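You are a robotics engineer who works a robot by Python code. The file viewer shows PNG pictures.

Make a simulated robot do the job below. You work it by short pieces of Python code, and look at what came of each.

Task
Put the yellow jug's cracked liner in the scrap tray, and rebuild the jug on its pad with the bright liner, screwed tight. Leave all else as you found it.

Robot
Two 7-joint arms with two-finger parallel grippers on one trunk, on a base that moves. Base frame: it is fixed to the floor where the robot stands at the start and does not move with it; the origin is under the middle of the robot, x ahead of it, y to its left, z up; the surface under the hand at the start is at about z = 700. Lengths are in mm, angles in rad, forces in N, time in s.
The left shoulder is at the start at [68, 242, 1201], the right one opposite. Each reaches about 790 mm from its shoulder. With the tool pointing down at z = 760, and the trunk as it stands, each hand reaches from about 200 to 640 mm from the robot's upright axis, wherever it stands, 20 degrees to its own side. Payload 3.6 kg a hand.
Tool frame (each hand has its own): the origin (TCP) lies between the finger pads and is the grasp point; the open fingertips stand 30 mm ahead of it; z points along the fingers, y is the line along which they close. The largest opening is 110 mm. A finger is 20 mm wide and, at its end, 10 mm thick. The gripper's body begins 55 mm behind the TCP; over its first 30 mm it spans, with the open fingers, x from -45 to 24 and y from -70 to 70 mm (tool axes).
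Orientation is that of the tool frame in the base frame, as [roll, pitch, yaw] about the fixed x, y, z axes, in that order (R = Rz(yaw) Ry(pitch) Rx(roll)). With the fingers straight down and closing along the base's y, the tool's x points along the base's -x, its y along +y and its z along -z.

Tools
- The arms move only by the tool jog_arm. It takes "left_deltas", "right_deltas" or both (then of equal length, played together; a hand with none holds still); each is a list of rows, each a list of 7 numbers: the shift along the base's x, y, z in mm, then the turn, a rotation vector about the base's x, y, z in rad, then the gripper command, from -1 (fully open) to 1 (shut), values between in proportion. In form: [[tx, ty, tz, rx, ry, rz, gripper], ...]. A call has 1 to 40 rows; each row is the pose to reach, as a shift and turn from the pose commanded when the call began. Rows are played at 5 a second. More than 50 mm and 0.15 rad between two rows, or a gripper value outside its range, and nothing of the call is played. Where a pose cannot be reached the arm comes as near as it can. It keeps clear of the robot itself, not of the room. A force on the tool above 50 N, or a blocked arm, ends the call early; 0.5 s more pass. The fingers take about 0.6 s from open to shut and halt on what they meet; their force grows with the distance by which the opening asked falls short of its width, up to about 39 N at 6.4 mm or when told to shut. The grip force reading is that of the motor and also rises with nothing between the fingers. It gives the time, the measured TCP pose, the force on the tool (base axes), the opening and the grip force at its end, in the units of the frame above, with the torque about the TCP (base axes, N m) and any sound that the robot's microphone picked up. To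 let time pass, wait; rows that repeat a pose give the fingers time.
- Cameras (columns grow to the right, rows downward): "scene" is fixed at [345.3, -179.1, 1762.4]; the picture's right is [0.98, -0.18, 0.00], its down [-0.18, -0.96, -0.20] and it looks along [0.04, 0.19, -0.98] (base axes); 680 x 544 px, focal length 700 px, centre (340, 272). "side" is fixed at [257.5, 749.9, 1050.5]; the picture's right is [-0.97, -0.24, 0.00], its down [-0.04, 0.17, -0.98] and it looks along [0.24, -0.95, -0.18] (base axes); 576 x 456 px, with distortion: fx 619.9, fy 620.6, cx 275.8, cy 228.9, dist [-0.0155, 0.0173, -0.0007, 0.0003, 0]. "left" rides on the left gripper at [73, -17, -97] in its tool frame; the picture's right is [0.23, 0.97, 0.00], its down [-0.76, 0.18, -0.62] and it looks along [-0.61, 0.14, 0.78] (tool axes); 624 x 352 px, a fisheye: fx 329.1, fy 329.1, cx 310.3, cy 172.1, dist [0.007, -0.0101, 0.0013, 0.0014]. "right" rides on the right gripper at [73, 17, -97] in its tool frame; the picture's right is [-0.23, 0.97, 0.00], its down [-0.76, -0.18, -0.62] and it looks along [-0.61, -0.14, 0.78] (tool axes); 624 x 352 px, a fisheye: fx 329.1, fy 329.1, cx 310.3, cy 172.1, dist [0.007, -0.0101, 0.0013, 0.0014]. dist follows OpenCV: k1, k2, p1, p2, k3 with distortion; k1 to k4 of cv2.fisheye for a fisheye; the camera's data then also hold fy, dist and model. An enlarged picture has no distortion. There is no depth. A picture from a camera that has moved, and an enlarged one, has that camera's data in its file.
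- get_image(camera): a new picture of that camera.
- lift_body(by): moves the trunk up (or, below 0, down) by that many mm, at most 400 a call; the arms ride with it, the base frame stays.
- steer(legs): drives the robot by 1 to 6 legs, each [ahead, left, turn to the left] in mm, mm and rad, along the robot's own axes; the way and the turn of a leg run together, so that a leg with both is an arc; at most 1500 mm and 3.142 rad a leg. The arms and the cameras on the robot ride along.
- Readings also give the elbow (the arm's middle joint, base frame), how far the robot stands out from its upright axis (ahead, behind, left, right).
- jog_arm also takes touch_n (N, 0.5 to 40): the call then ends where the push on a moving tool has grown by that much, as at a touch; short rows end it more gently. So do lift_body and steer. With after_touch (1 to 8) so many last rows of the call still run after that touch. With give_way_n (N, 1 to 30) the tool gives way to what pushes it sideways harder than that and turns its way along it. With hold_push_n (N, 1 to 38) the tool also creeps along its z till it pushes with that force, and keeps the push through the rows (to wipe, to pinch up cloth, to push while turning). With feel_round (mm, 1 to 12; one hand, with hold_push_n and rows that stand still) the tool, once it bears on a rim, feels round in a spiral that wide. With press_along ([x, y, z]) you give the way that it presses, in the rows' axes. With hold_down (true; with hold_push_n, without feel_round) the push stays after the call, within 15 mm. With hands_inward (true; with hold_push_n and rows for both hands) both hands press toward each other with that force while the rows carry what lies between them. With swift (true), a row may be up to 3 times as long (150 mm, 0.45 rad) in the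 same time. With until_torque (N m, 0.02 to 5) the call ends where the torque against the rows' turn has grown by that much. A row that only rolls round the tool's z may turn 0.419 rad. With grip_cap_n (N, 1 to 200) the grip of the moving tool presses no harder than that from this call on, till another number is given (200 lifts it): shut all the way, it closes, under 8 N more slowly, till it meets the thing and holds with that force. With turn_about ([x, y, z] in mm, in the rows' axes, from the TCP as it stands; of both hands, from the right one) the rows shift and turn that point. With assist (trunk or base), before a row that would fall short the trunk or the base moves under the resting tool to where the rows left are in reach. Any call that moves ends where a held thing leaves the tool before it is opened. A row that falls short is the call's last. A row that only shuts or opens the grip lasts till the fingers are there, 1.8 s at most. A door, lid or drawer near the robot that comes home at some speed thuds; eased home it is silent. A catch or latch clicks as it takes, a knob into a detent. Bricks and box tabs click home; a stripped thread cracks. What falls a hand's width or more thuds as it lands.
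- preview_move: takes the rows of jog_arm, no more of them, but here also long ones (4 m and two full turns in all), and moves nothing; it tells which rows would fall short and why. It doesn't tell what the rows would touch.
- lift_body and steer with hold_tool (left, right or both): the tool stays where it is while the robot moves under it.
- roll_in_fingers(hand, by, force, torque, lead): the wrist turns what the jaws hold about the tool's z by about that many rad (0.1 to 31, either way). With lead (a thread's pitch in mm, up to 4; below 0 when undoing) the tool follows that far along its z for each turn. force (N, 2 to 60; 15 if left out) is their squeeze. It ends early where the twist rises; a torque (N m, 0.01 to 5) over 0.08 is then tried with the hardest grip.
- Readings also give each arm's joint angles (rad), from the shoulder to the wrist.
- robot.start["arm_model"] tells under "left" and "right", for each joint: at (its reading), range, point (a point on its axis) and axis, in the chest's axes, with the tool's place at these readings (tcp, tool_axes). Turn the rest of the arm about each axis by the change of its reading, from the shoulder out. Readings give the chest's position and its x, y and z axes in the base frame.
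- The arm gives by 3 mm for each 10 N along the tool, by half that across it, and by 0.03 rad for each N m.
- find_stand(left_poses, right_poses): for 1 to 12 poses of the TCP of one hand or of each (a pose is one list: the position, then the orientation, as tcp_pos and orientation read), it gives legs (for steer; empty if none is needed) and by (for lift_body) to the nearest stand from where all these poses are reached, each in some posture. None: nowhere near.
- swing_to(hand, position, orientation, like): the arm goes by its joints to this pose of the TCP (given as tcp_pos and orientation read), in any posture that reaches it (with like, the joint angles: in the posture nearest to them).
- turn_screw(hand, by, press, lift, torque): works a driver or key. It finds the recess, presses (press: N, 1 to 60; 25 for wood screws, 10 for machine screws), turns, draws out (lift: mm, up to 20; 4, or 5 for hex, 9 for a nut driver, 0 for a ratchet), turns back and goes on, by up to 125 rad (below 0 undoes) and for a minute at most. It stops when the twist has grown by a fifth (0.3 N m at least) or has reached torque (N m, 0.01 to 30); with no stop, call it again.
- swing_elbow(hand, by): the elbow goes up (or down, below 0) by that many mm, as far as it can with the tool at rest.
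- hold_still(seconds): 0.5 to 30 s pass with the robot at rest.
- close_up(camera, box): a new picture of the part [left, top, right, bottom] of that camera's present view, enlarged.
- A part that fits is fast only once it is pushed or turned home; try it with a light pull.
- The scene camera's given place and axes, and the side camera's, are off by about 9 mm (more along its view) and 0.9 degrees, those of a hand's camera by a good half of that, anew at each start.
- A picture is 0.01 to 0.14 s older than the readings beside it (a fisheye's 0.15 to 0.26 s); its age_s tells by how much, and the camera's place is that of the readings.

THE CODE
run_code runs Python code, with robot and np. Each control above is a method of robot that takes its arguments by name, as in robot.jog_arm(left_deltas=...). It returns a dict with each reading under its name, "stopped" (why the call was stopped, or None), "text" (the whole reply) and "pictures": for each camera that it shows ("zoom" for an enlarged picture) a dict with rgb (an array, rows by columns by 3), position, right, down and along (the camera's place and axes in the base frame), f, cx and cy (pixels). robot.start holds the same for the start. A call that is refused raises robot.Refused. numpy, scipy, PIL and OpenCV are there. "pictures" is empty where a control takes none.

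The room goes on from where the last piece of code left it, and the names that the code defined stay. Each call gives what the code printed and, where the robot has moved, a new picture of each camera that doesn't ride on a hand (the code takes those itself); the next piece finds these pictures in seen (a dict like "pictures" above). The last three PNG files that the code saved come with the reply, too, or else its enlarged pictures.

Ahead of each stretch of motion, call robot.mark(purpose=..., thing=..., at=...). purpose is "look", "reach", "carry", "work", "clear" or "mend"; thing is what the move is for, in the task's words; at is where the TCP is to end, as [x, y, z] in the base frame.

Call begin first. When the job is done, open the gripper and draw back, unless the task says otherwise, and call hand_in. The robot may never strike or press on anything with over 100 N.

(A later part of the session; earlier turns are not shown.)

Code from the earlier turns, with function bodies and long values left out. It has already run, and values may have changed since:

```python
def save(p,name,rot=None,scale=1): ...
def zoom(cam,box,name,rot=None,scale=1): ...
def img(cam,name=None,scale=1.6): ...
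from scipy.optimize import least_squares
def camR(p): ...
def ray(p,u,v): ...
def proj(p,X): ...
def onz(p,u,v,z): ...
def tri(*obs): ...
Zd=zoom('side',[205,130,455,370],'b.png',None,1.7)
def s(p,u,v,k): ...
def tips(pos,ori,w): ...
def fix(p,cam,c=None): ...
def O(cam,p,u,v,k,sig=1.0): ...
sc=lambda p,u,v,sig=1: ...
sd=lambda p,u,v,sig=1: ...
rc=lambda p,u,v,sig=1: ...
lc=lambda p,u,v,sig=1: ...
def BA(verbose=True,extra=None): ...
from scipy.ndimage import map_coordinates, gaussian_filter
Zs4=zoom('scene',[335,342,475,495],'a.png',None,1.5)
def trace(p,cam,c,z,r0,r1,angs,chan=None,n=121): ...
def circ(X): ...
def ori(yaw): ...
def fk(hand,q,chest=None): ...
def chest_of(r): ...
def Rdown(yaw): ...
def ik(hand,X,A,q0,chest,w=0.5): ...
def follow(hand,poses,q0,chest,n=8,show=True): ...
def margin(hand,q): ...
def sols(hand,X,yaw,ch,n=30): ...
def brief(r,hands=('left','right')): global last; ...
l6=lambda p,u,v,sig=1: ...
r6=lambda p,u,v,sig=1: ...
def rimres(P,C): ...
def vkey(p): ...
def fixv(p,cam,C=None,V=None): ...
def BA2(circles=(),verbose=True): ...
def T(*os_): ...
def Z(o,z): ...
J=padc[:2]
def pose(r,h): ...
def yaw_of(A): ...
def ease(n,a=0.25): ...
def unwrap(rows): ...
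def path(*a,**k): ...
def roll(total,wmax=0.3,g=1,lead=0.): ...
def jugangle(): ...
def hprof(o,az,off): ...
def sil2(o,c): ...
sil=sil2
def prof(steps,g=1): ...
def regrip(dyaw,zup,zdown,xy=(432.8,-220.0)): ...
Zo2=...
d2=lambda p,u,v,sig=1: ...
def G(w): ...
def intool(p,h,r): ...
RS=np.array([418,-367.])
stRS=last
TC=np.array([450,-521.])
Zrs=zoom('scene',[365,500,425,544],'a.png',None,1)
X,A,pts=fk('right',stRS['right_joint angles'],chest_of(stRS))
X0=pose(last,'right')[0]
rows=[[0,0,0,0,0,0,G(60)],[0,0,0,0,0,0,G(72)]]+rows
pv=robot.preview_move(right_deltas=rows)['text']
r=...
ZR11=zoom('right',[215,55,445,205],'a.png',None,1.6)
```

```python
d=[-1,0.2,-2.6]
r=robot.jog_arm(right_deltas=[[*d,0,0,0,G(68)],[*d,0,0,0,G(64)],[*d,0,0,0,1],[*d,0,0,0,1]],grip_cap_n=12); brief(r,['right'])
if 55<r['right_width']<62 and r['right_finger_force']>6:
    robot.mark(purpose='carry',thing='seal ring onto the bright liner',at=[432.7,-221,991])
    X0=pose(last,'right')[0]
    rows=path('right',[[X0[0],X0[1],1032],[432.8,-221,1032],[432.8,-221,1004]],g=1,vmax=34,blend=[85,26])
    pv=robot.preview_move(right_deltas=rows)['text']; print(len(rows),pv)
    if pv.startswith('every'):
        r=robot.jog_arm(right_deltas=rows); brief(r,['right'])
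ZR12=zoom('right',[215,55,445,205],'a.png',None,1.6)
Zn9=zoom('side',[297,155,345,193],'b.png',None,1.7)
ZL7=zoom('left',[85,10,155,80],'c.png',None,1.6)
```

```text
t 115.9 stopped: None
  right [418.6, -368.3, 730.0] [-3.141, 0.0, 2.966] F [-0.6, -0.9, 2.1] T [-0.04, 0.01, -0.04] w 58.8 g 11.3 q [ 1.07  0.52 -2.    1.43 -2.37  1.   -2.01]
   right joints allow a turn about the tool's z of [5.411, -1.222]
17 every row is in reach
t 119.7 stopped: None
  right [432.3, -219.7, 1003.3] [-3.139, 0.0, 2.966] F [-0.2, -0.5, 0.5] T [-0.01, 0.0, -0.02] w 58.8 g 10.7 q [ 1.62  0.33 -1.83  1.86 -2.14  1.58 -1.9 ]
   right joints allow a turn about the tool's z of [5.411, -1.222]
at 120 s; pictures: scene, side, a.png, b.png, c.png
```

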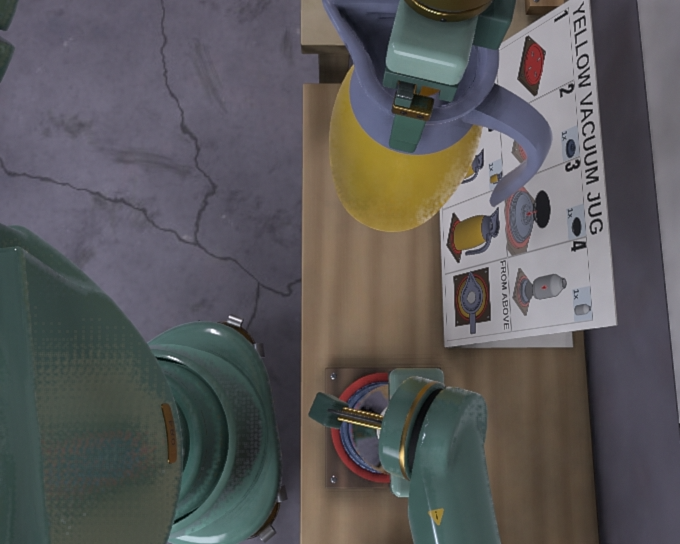

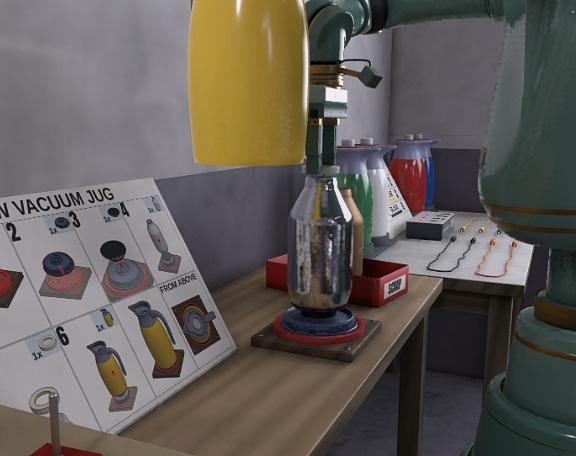

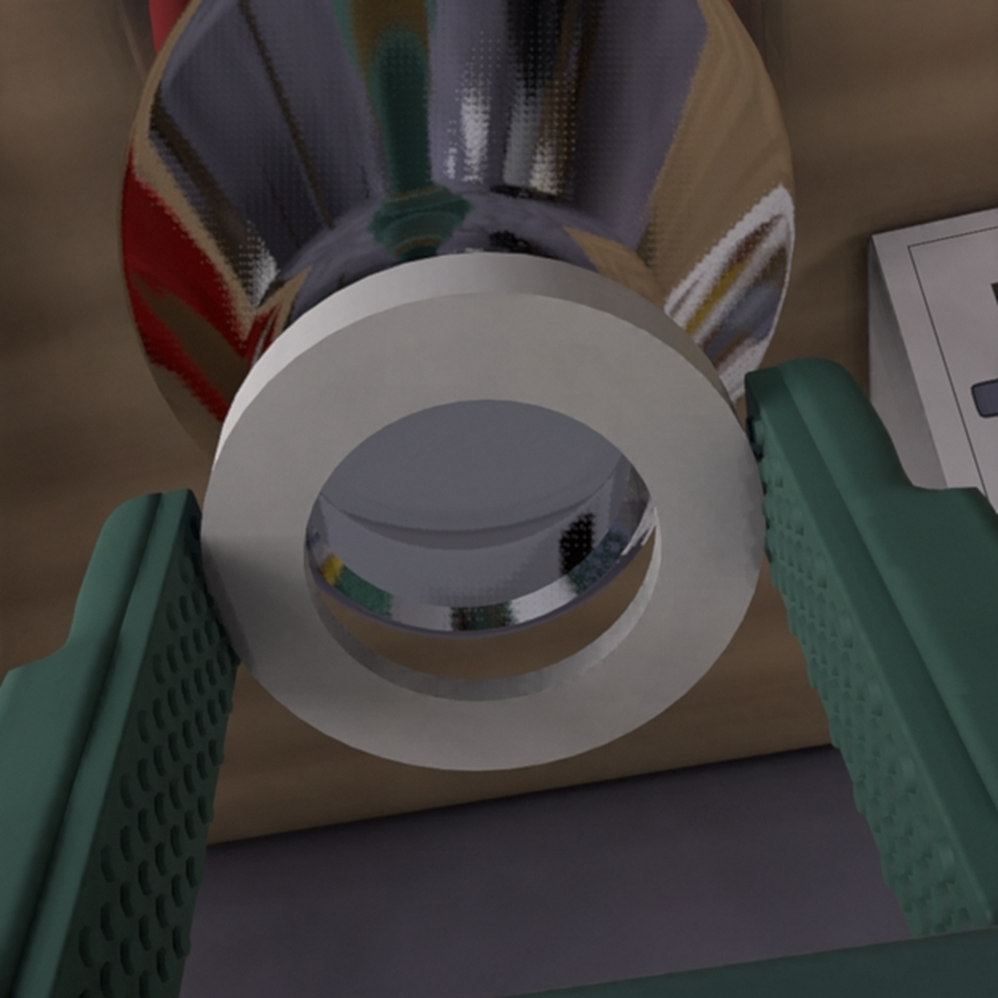

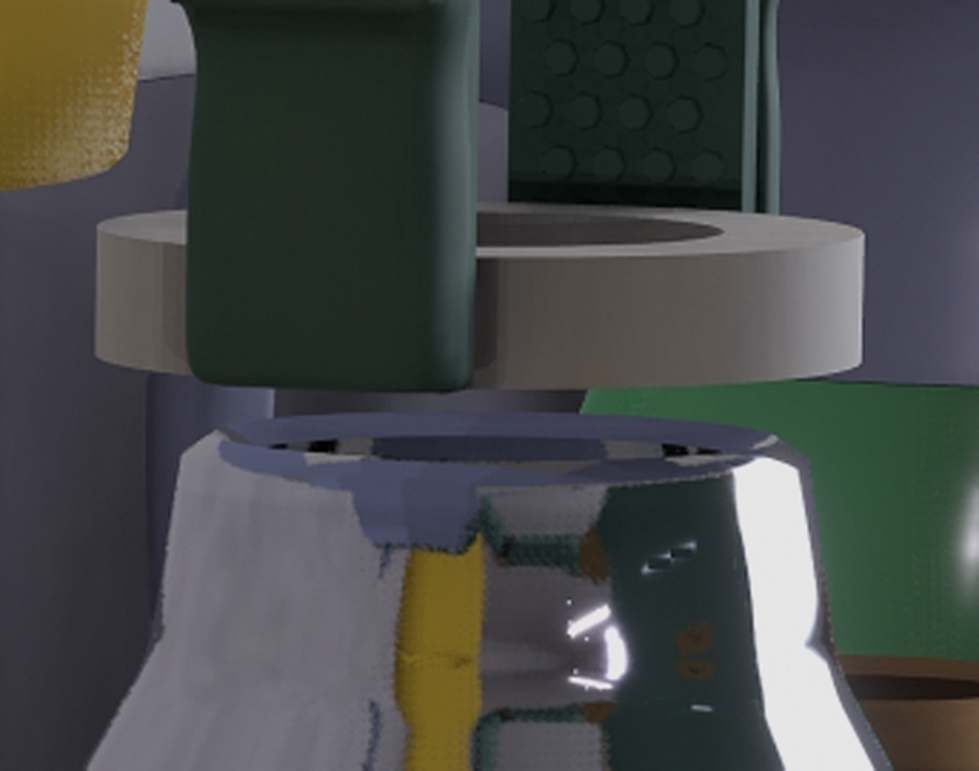

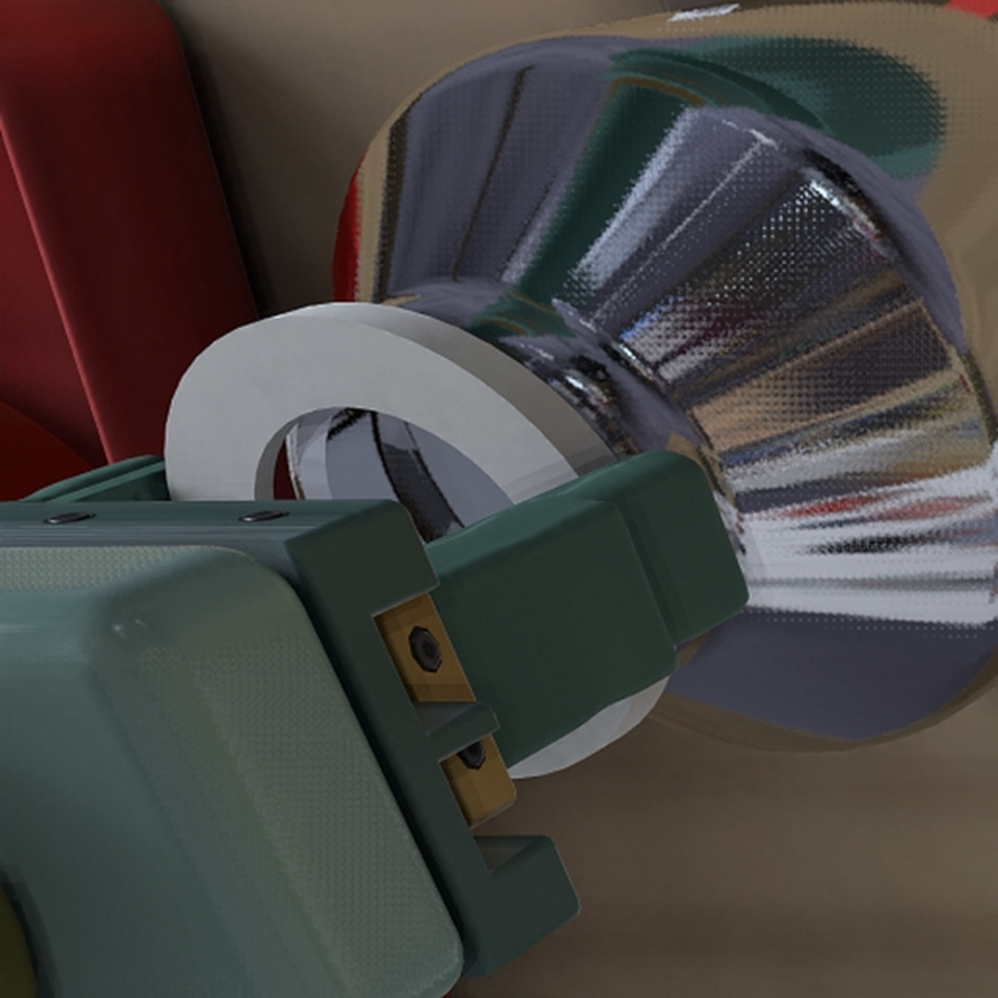

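```python
ringpts=[r6(ZR12,*q) for q in [(480,400),(400,416),(335,465),(304,545),(560,415),(625,465),(661,545),(483,700),(380,672),(590,668)]]
zr=969.6+13.3
print('ring',circ(np.array([Z(o,zr) for o in ringpts]))[0])
neck=[r6(ZR12,*q) for q in [(467,607),(400,594),(345,563),(322,527),(540,592),(590,560),(620,520)]]
for z in (965,): 
    Xn=np.array([Z(o,z) for o in neck]); print('neck',circ(Xn)[0])
    so=least_squares(lambda x:np.hypot(Xn[:,0]-x[0],Xn[:,1]-x[1])-19.4,[433,-220]); print(so.x)
print(sil(r6(ZR12,122,230),J),sil(r6(ZR12,795,230),J))
print(sil(sd(Zn9,97,290),J),sil(sd(Zn9,862,295),J),sil(sd(Zn9,181,457),J),sil(sd(Zn9,807,460),J))
```

```text
ring [ 434.54 -219.43   18.69]
neck [ 433.68 -219.61   19.11]
[ 433.34 -219.5 ]
(-44.7, 954.4) (43.3, 965.2)
(31.0, 978.8) (-28.4, 979.0) (24.3, 965.8) (-24.4, 966.1)
at 120 s; pictures: none, as the robot has not moved
```

```python
rows=[[-1.2,-0.45,-z,0,0,0,1] for z in (2,5,7.5,9.5,11,12.3,13.5,14.7,15.8)]
r=robot.jog_arm(right_deltas=rows,touch_n=3); brief(r,['right'])
Zn10=zoom('side',[297,155,345,193],'b.png',None,1.7)
ZR13=zoom('right',[215,55,445,205],'a.png',None,1.6)
```

```text
t 122.3 stopped: stopped in row 9 (right hand): the force on the tool changed by as much as was asked; the commanded pose now lies on the row's line, as far along as the tool got
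  right [430.5, -221.8, 990.1] [-3.139, 0.001, 2.966] F [0.5, -0.4, 1.6] T [-0.07, -0.03, -0.02] w 58.8 g 11.7 q [ 1.59  0.33 -1.84  1.85 -2.17  1.56 -1.88]
   right joints allow a turn about the tool's z of [5.236, -1.222]
   stopped in row 9 (right hand) the force on the tool changed by as much as was asked; the commanded pose now lies on the row's line, as far along as the tool got
at 122 s; pictures: scene, side, b.png, a.png
```

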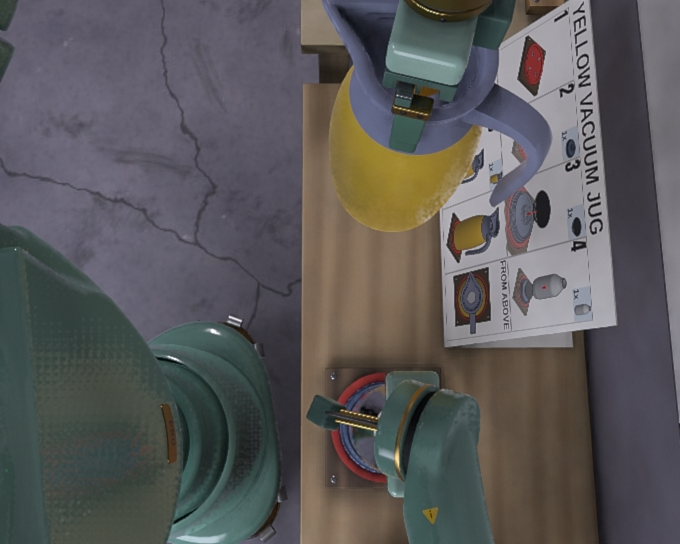

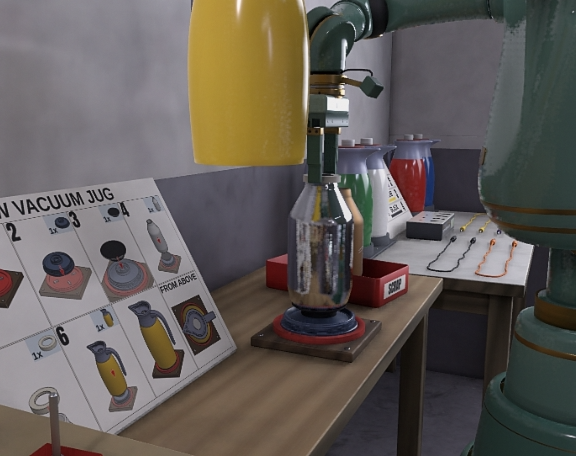

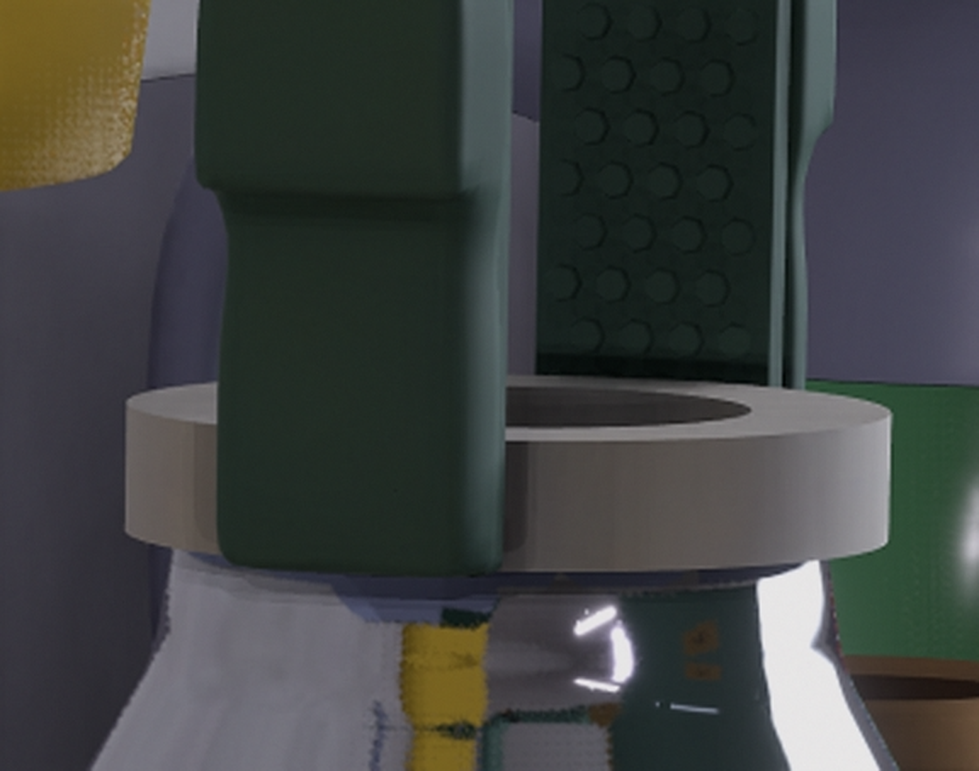

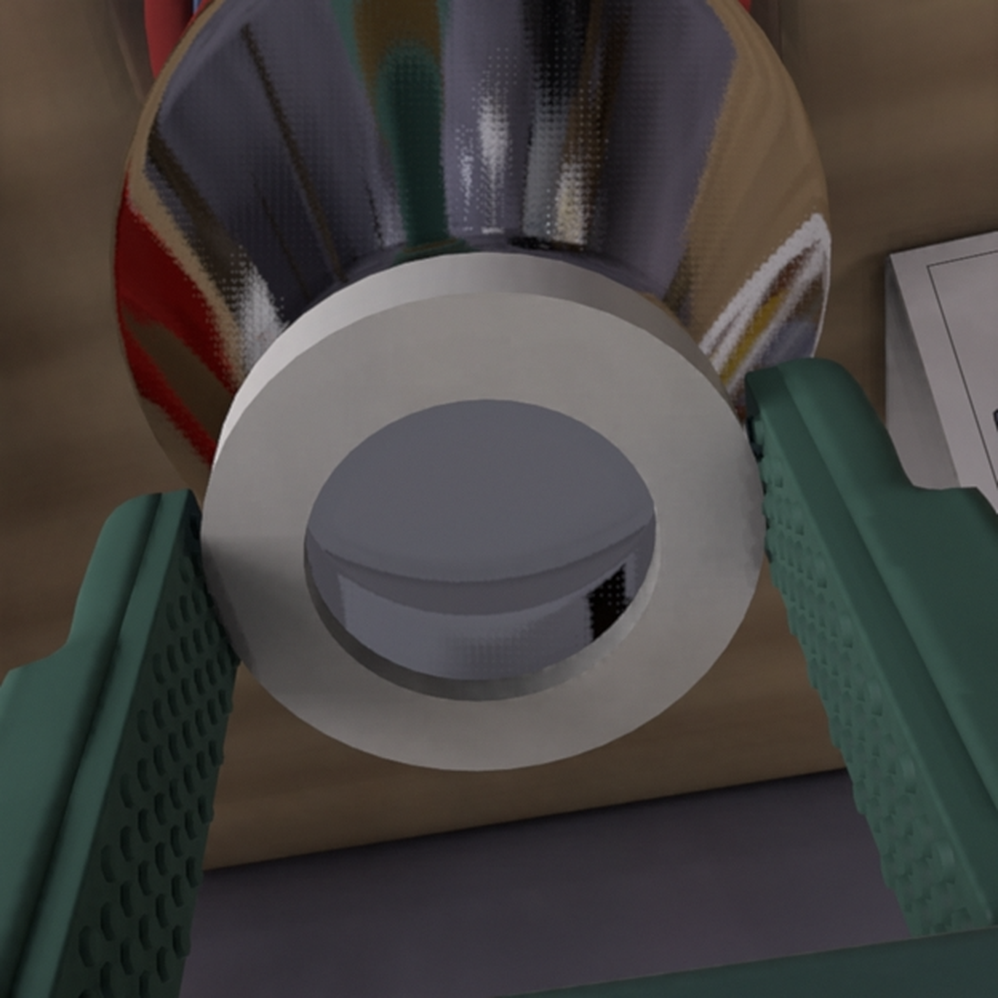

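```python
robot.mark(purpose='clear',thing='seal ring',at=[330,-455,1060])
X0=pose(last,'right')[0]
rows=path('right',[[X0[0],X0[1],1050],[330,-455,1060]],g0=G(74),g=-1,vmax=34,blend=35,gspan=(0.2,1))
rows=[[0,0,0,0,0,0,G(66)],[0,0,0,0,0,0,G(74)]]+rows
pv=robot.preview_move(right_deltas=rows)['text']; print(len(rows),pv)
if pv.startswith('every'):
    r=robot.jog_arm(right_deltas=rows); brief(r)
Zc7=zoom('scene',[325,365,455,495],'a.png',None,1.5)
R8=img('right','b.png')
L8=img('left','c.png')
Zn11=robot.close_up(camera='side',box=[297,165,345,203])['pictures']['zoom']
print('ring',circ(trace(Zc7,'scene',J,969.6,26,34,np.radians(np.arange(-80,90,10))))[0],'before',circ(trace(Zo2,'scene',J,969.6,26,34,np.radians(np.arange(-80,90,10))))[0])
```

```text
14 every row is in reach
t 125.5 stopped: None
  left [470.2, 49.5, 1267.0] [3.138, -0.004, 2.727] F [0.2, 0.0, -0.8] T [0.05, 0.04, -0.01] w 101.7 g 38.8 q [ 2.12  0.83 -1.63  1.82  2.75 -2.22  1.4 ]
  right [330.1, -455.7, 1062.0] [3.133, 0.004, 2.971] F [0.3, -0.7, 0.0] T [0.01, -0.01, 0.01] w 109.7 g 0.0 q [ 1.89  1.28 -1.98  2.51 -2.18  1.69 -2.26]
   right joints allow a turn about the tool's z of [5.411, -0.698]
ring [ 431.93 -219.66   29.75] before [ 432.45 -219.41   29.77]
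at 126 s; pictures: scene, side, a.png, b.png, c.png
```

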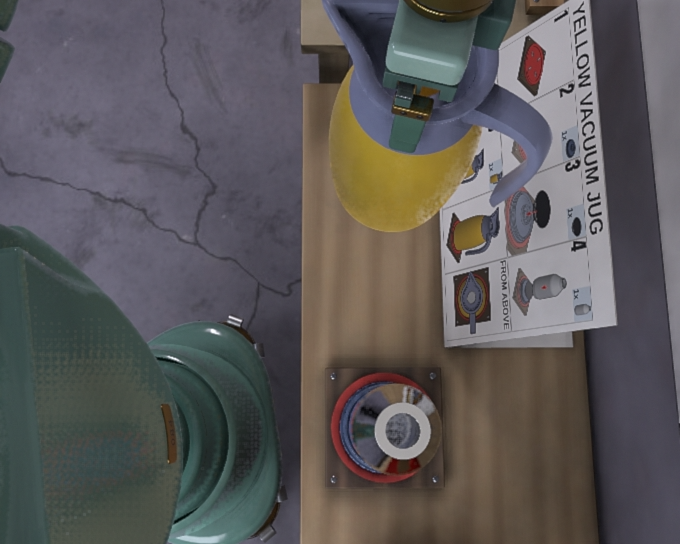

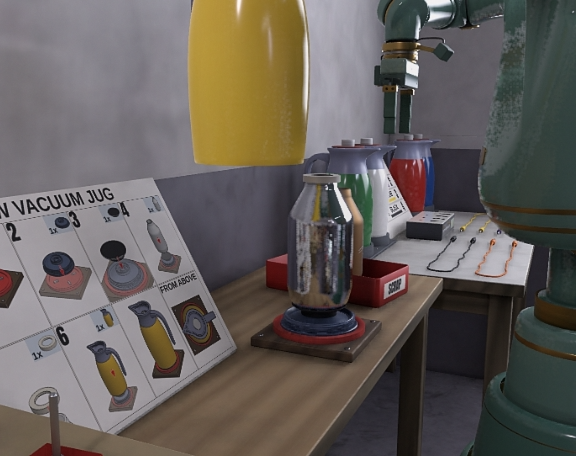

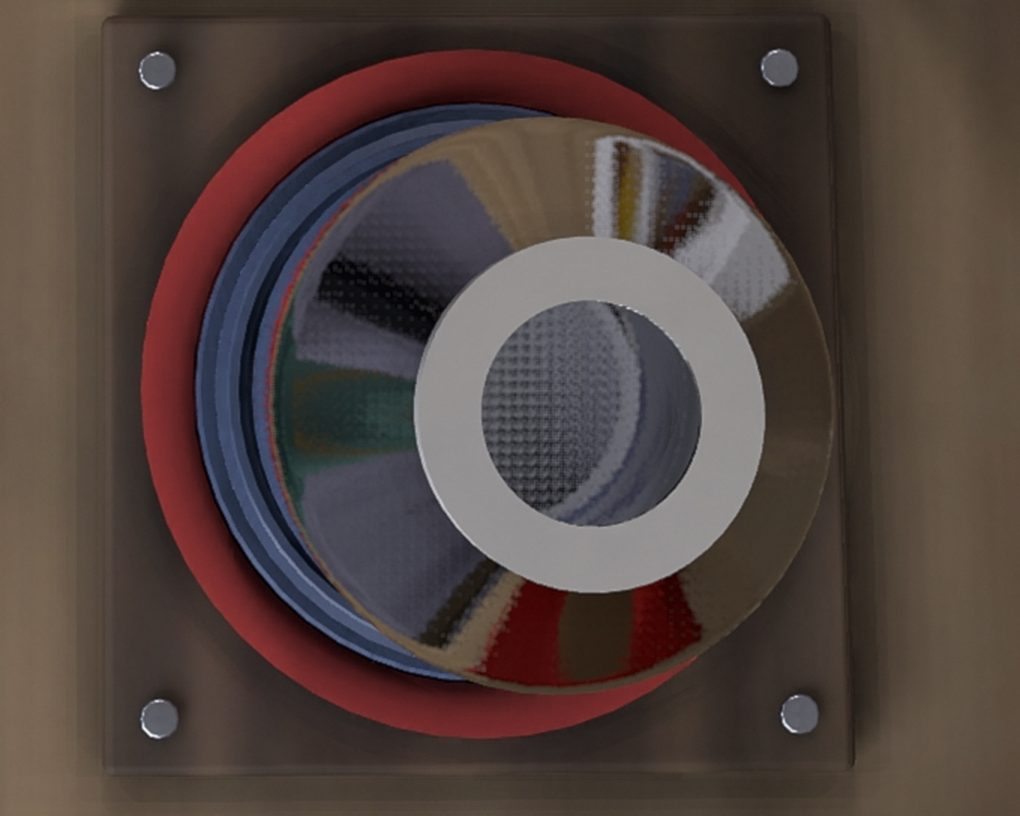

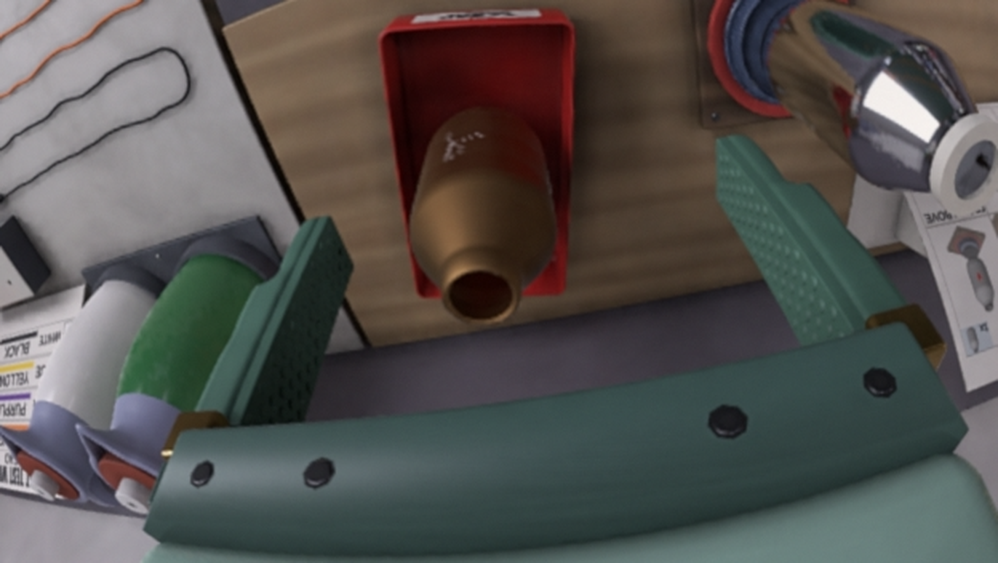

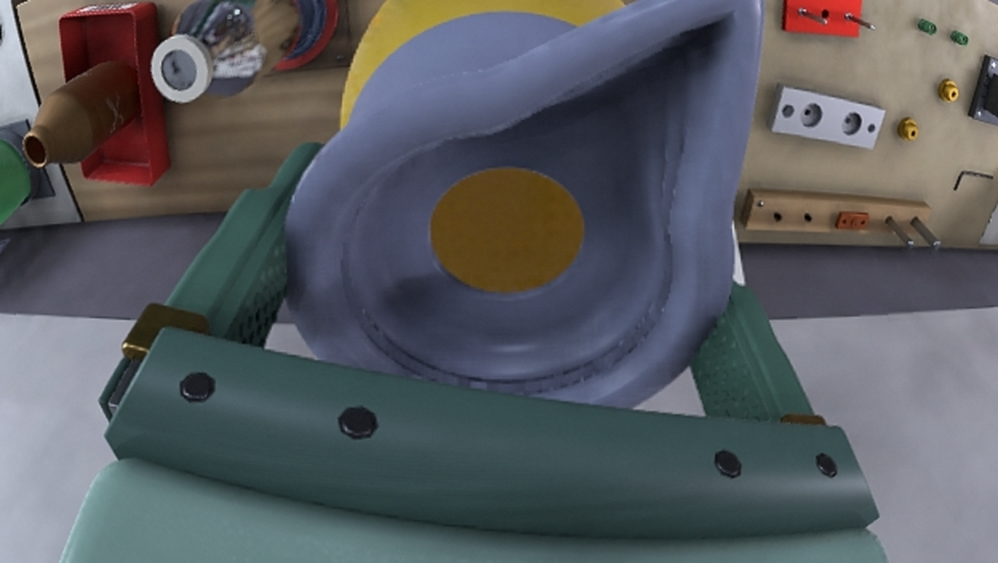

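```python
robot.mark(purpose='carry',thing="yellow jug's body over the bright liner onto its base",at=[432.5,-220,1002])
rows=path('left',[[432.6,-220,1267],[432.6,-220,1185]],g=1,vmax=24,blend=26,level=False)
print(np.array(rows)[:,:3].round().tolist())
pv=robot.preview_move(left_deltas=rows)['text']; print(len(rows),pv)
if pv.startswith('every'):
    r=robot.jog_arm(left_deltas=rows); brief(r,['left'])
Za=zoom('side',[265,150,375,260],'a.png',None,1.7)
Zr9=zoom('right',[480,0,624,175],'b.png',None,1.6)
Zs7=zoom('scene',[325,365,455,495],'c.png',None,1.5)
```

```text
[[-0.0, -3.0, 0.0], [-2.0, -11.0, 0.0], [-3.0, -25.0, 0.0], [-6.0, -44.0, 0.0], [-9.0, -67.0, 0.0], [-13.0, -90.0, 0.0], [-16.0, -113.0, 0.0], [-19.0, -136.0, 0.0], [-22.0, -159.0, 0.0], [-25.0, -182.0, 0.0], [-29.0, -205.0, 0.0], [-32.0, -228.0, 0.0], [-35.0, -251.0, -1.0], [-37.0, -268.0, -15.0], [-38.0, -270.0, -37.0], [-38.0, -270.0, -57.0], [-38.0, -270.0, -71.0], [-38.0, -270.0, -78.0], [-38.0, -270.0, -82.0]]
19 every row is in reach
t 130.3 stopped: None
  left [429.5, -219.8, 1187.7] [3.138, -0.004, 2.727] F [1.0, 0.4, -2.2] T [0.03, 0.01, 0.01] w 101.7 g 38.8 q [ 1.99  0.11 -1.65  1.65  2.49 -1.83  1.68]
   left joints allow a turn about the tool's z of [5.411, -1.92]
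at 130 s; pictures: scene, side, a.png, b.png, c.png
```

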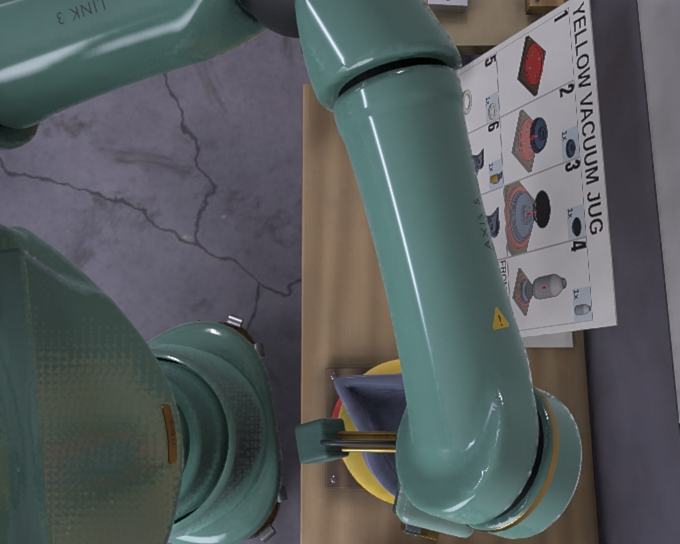

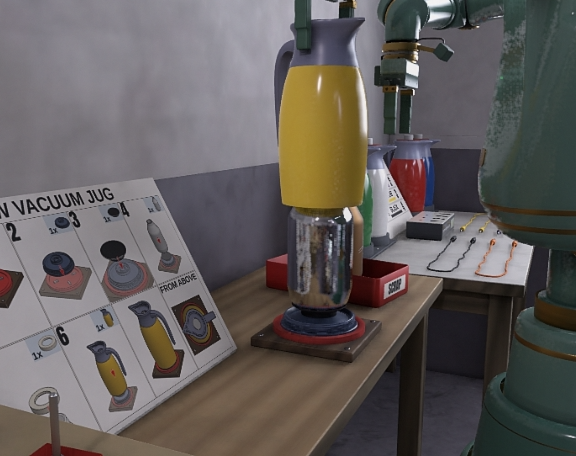

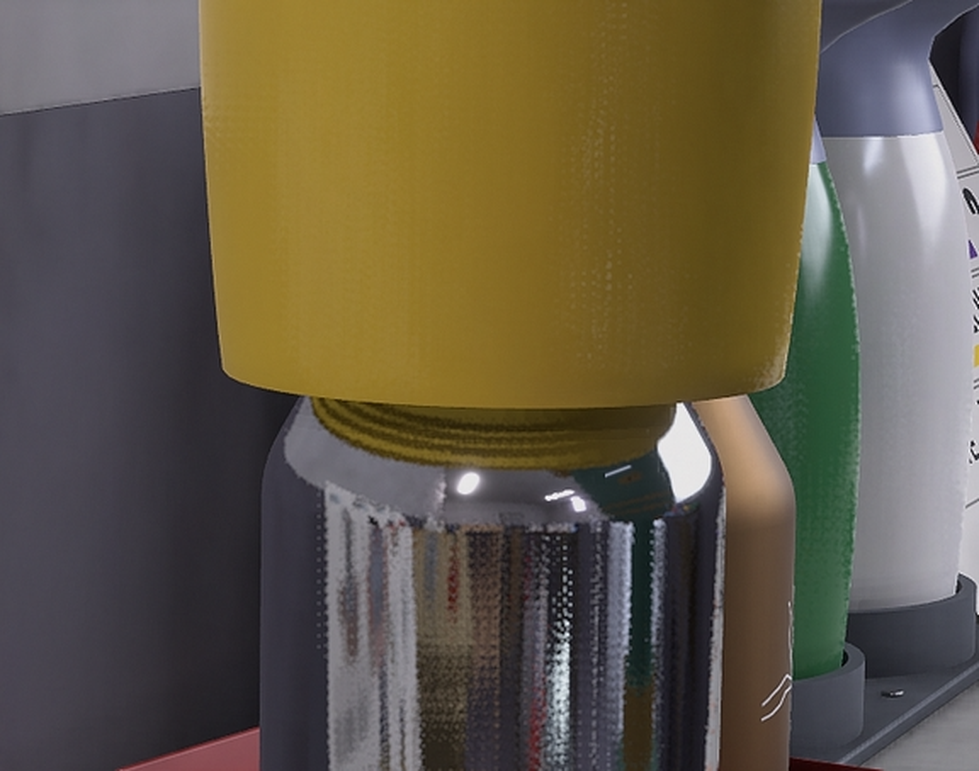

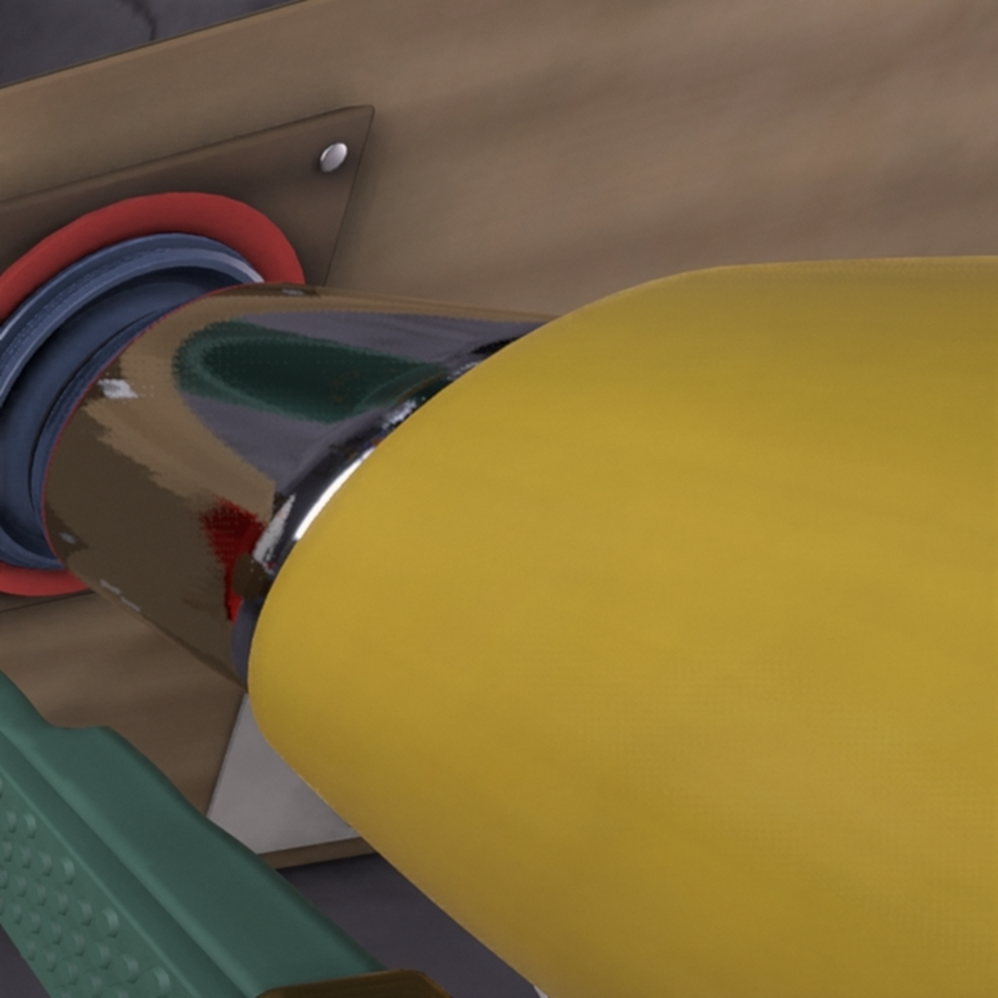

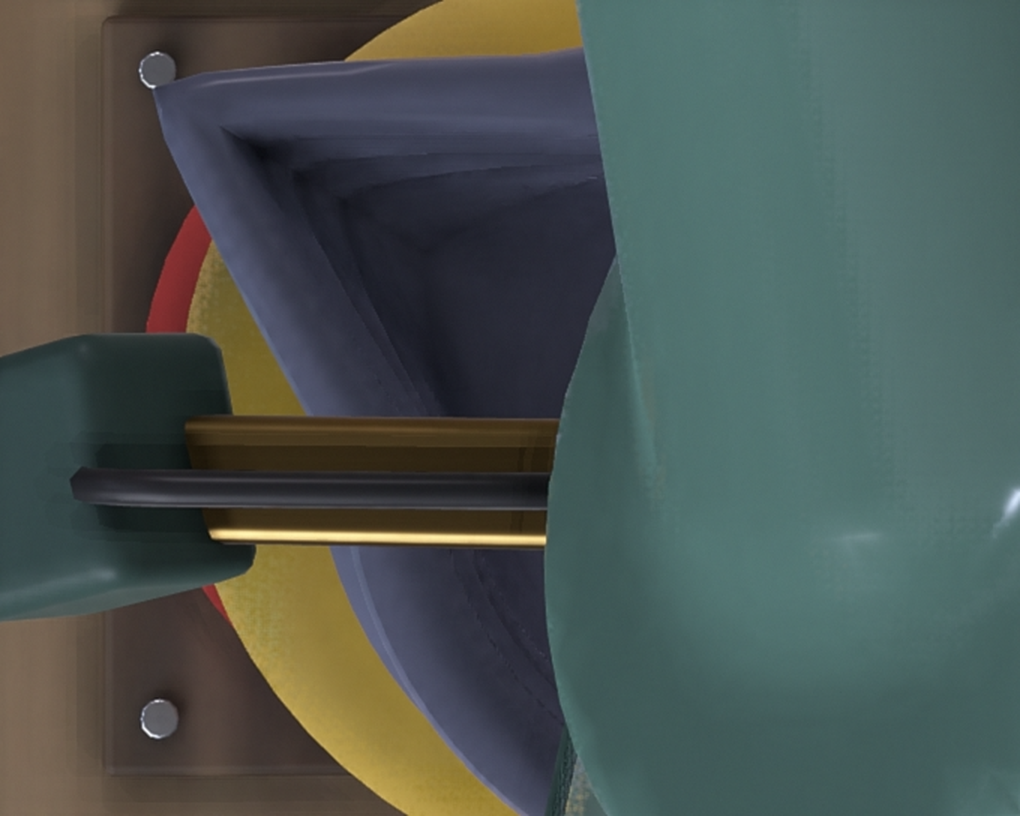

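```python
def edges_side(p,zs,r0,r1,chan,c=None):
    c=J if c is None else c
    q=fixv(p,'side'); v=np.r_[c,0]-q['position']; v[2]=0; v/=np.linalg.norm(v); n=np.array([-v[1],v[0],0])
    im=gaussian_filter(p['rgb'].astype(float),(0.7,0.7,0)); out=[]
    for z in zs:
        e=[]
        for sg in(1,-1):
            rs=np.linspace(r0,r1,161); uv=proj(q,np.r_[c,z]+np.outer(rs*sg,n))
            vv=np.stack([map_coordinates(im[:,:,k],[uv[:,1],uv[:,0]],order=1) for k in range(3)],1)
            e.append(rs[np.argmax(-np.gradient(chan(vv)))])
        out.append((z,round((e[0]-e[1])/2,2),round((e[0]+e[1])/2,2)))
    return out
yel=lambda v:v[:,1]-v[:,2]
Zfull=robot.close_up(camera='side',box=[260,50,385,220])['pictures']['zoom']
print('now',edges_side(Zfull,[935,960,1000,1050,1100],55,76,yel))
print('start',edges_side(Zd,[745,780,840,900],55,76,yel))
print('liner',sil(sd(Za,262,540),J),sil(sd(Za,725,545),J))
print('R liner',[sil(r6(Zr9,*q),J) for q in[(330,289),(520,315),(110,603),(230,680)]])
print('R body',[sil(r6(Zr9,*q),J) for q in[(760,263),(950,256),(310,785),(420,893),(520,978)]])
o=ray(fixv(Zr9,'right'),0,0)[0]; v=J-o[:2]; v/=np.linalg.norm(v); print('n right',[-v[1],v[0]])
o=ray(fixv(Za,'side'),0,0)[0]; v=J-o[:2]; v/=np.linalg.norm(v); print('n side',[-v[1],v[0]])
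```

```text
now [(935, np.float64(-1.58), np.float64(64.84)), (960, np.float64(-1.57), np.float64(66.68)), (1000, np.float64(-1.57), np.float64(69.57)), (1050, np.float64(-1.97), np.float64(69.44)), (1100, np.float64(-1.71), np.float64(63.53))]
start [(745, np.float64(0.26), np.float64(65.63)), (780, np.float64(0.2), np.float64(68.45)), (840, np.float64(-0.07), np.float64(69.9)), (900, np.float64(0.2), np.float64(63.86))]
liner (52.6, 886.1) (-52.9, 886.7)
R liner [(50.9, 810.6), (50.6, 878.4), (-54.3, 816.4), (-53.3, 886.0)]
R body [(64.2, 925.6), (66.9, 955.3), (-63.3, 937.7), (-67.8, 982.8), (-69.0, 1012.0)]
n right [np.float64(-0.7715441854304514), np.float64(0.6361757382425561)]
n side [np.float64(0.9841719996886176), np.float64(0.17721589948113534)]
at 130 s; pictures: 247_zoom.png
```

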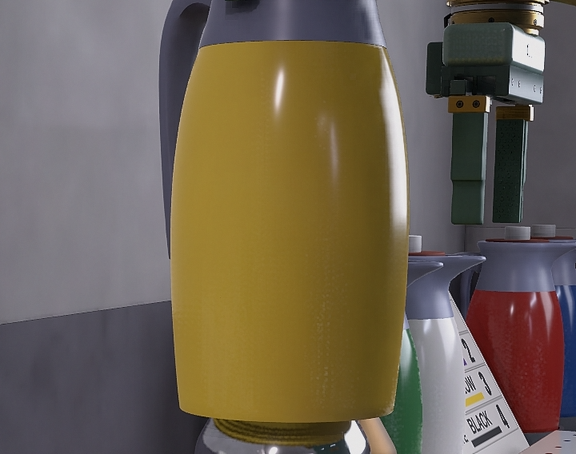

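```python
X0=pose(last,'left')[0]
rows=path('left',[X0+[1.8,-1.1,-10],X0+[1.8,-1.1,-172]],g=1,vmax=15,blend=5,level=False)
r=robot.jog_arm(left_deltas=rows); brief(r,['left'])
Zfoot=zoom('side',[265,295,375,345],'a.png',None,1.7)
Zr10=zoom('right',[430,0,560,100],'b.png',None,1.6)
Zfull=robot.close_up(camera='side',box=[260,135,385,345])['pictures']['zoom']
print('now',edges_side(Zfull,[765,800,850,900,940],55,76,yel))
Zs8=zoom('scene',[325,365,455,495],'c.png',None,1.5)
```

```text
t 133.5 stopped: None
  left [433.8, -221.1, 1015.0] [3.138, -0.004, 2.727] F [0.3, -0.4, -2.1] T [0.06, 0.05, 0.0] w 101.7 g 38.7 q [ 1.62  0.08 -1.8   1.64  2.01 -1.61  1.64]
   left joints allow a turn about the tool's z of [5.061, -2.094]
now [(765, np.float64(1.58), np.float64(65.11)), (800, np.float64(1.84), np.float64(68.12)), (850, np.float64(2.23), np.float64(69.83)), (900, np.float64(2.23), np.float64(66.94)), (940, np.float64(1.77), np.float64(60.58))]
at 134 s; pictures: scene, side, a.png, b.png, c.png
```

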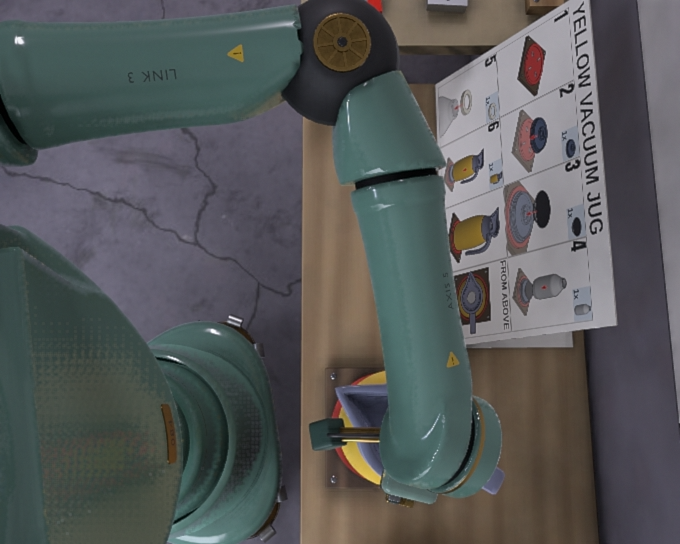

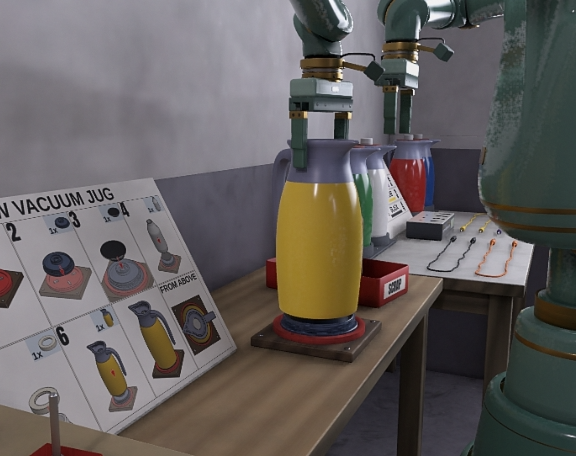

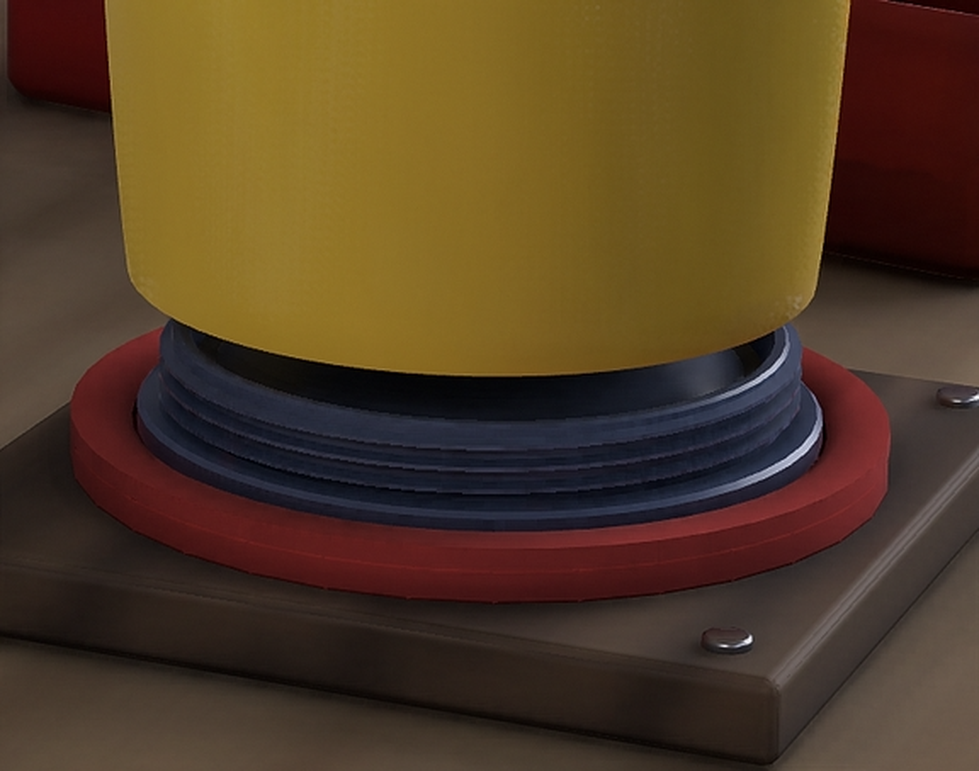

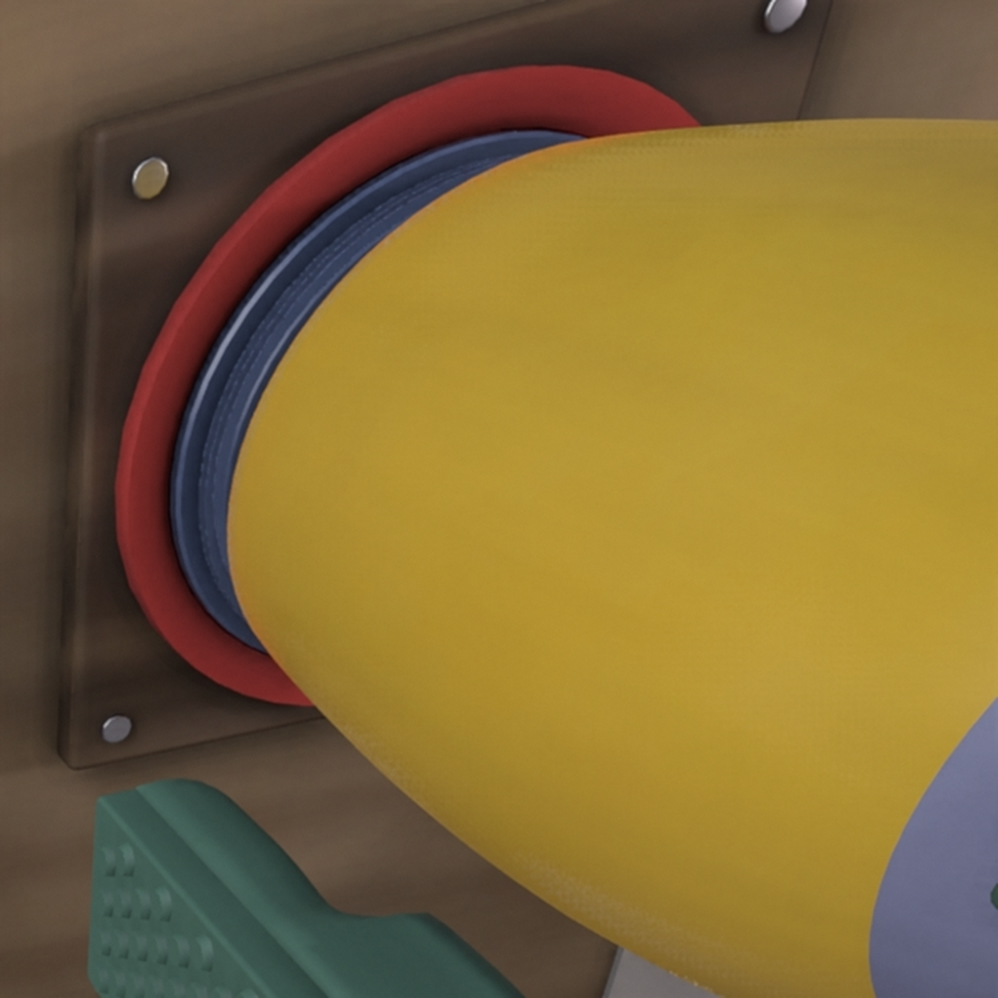

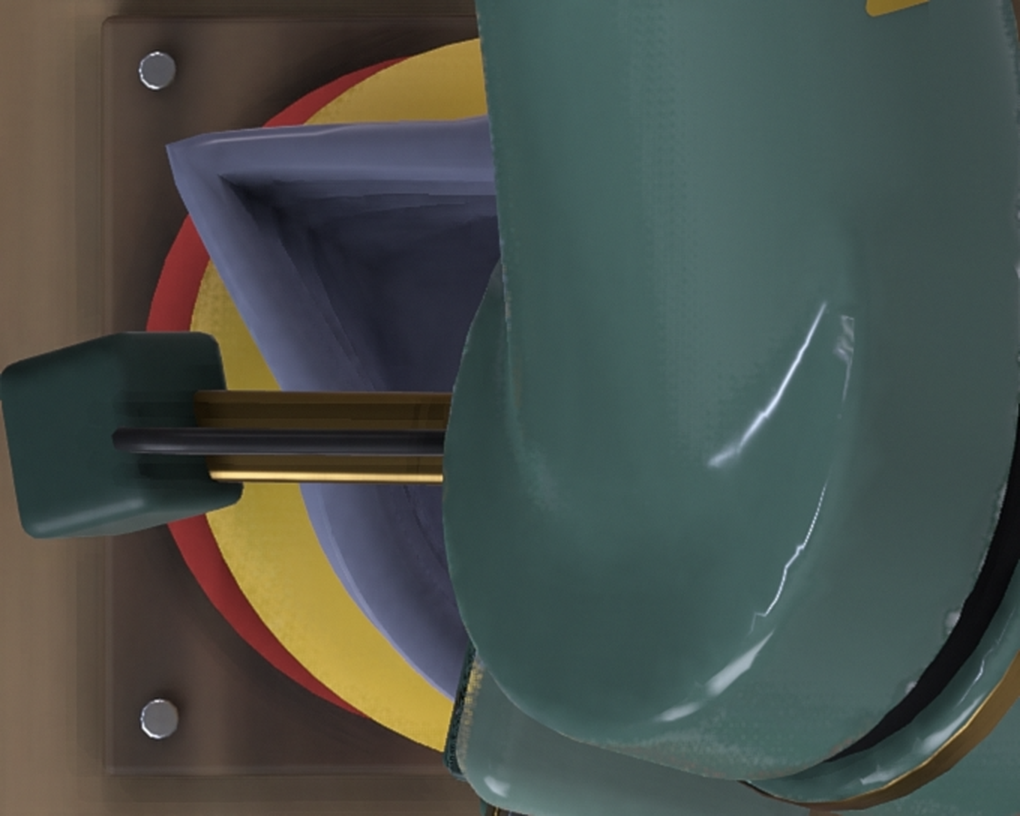

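```python
def trace2(p,cam,c,z,r0,r1,angs,chan):
    q=fixv(p,cam); im=gaussian_filter(p['rgb'].astype(float),(0.7,0.7,0)); out=[]; rs=np.linspace(r0,r1,161)
    for a in np.radians(angs):
        X=np.stack([c[0]+rs*np.cos(a),c[1]+rs*np.sin(a),np.full(len(rs),z)],1); uv=proj(q,X)
        v=np.stack([map_coordinates(im[:,:,k],[uv[:,1],uv[:,0]],order=1) for k in range(3)],1)
        out.append(X[np.argmax(-np.gradient(chan(v)))])
    return np.array(out)
def cen(X,r):
    so=least_squares(lambda x:np.hypot(X[:,0]-x[0],X[:,1]-x[1])-r,J,loss='soft_l1',f_scale=.3); return so.x-J,np.abs(so.fun).mean().round(2)
red=lambda v:v[:,0]-1.3*v[:,1]
print('pad ring R',cen(trace2(Zr10,'right',J,718,70,82,np.arange(175,290,8),red),75.8))
print('body bottom R',cen(trace2(Zr10,'right',J,752.3,57,71,np.arange(170,295,8),yel),63.9))
an=np.r_[np.arange(110,135,5),np.arange(205,250,5)]
print('belly scene now',cen(trace2(Zs8,'scene',J,850,62,78,an,yel),69.6))
print('belly scene start',cen(trace2(Zs4,'scene',J,825,62,78,an,yel),69.6))
```

```text
pad ring R (array([ 1.57, -0.51]), np.float64(0.18))
body bottom R (array([4.02, 3.54]), np.float64(0.12))
belly scene now (array([1.95, 0.03]), np.float64(1.5))
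belly scene start (array([-0.72, -0.17]), np.float64(0.3))
at 134 s; pictures: none, as the robot has not moved
```

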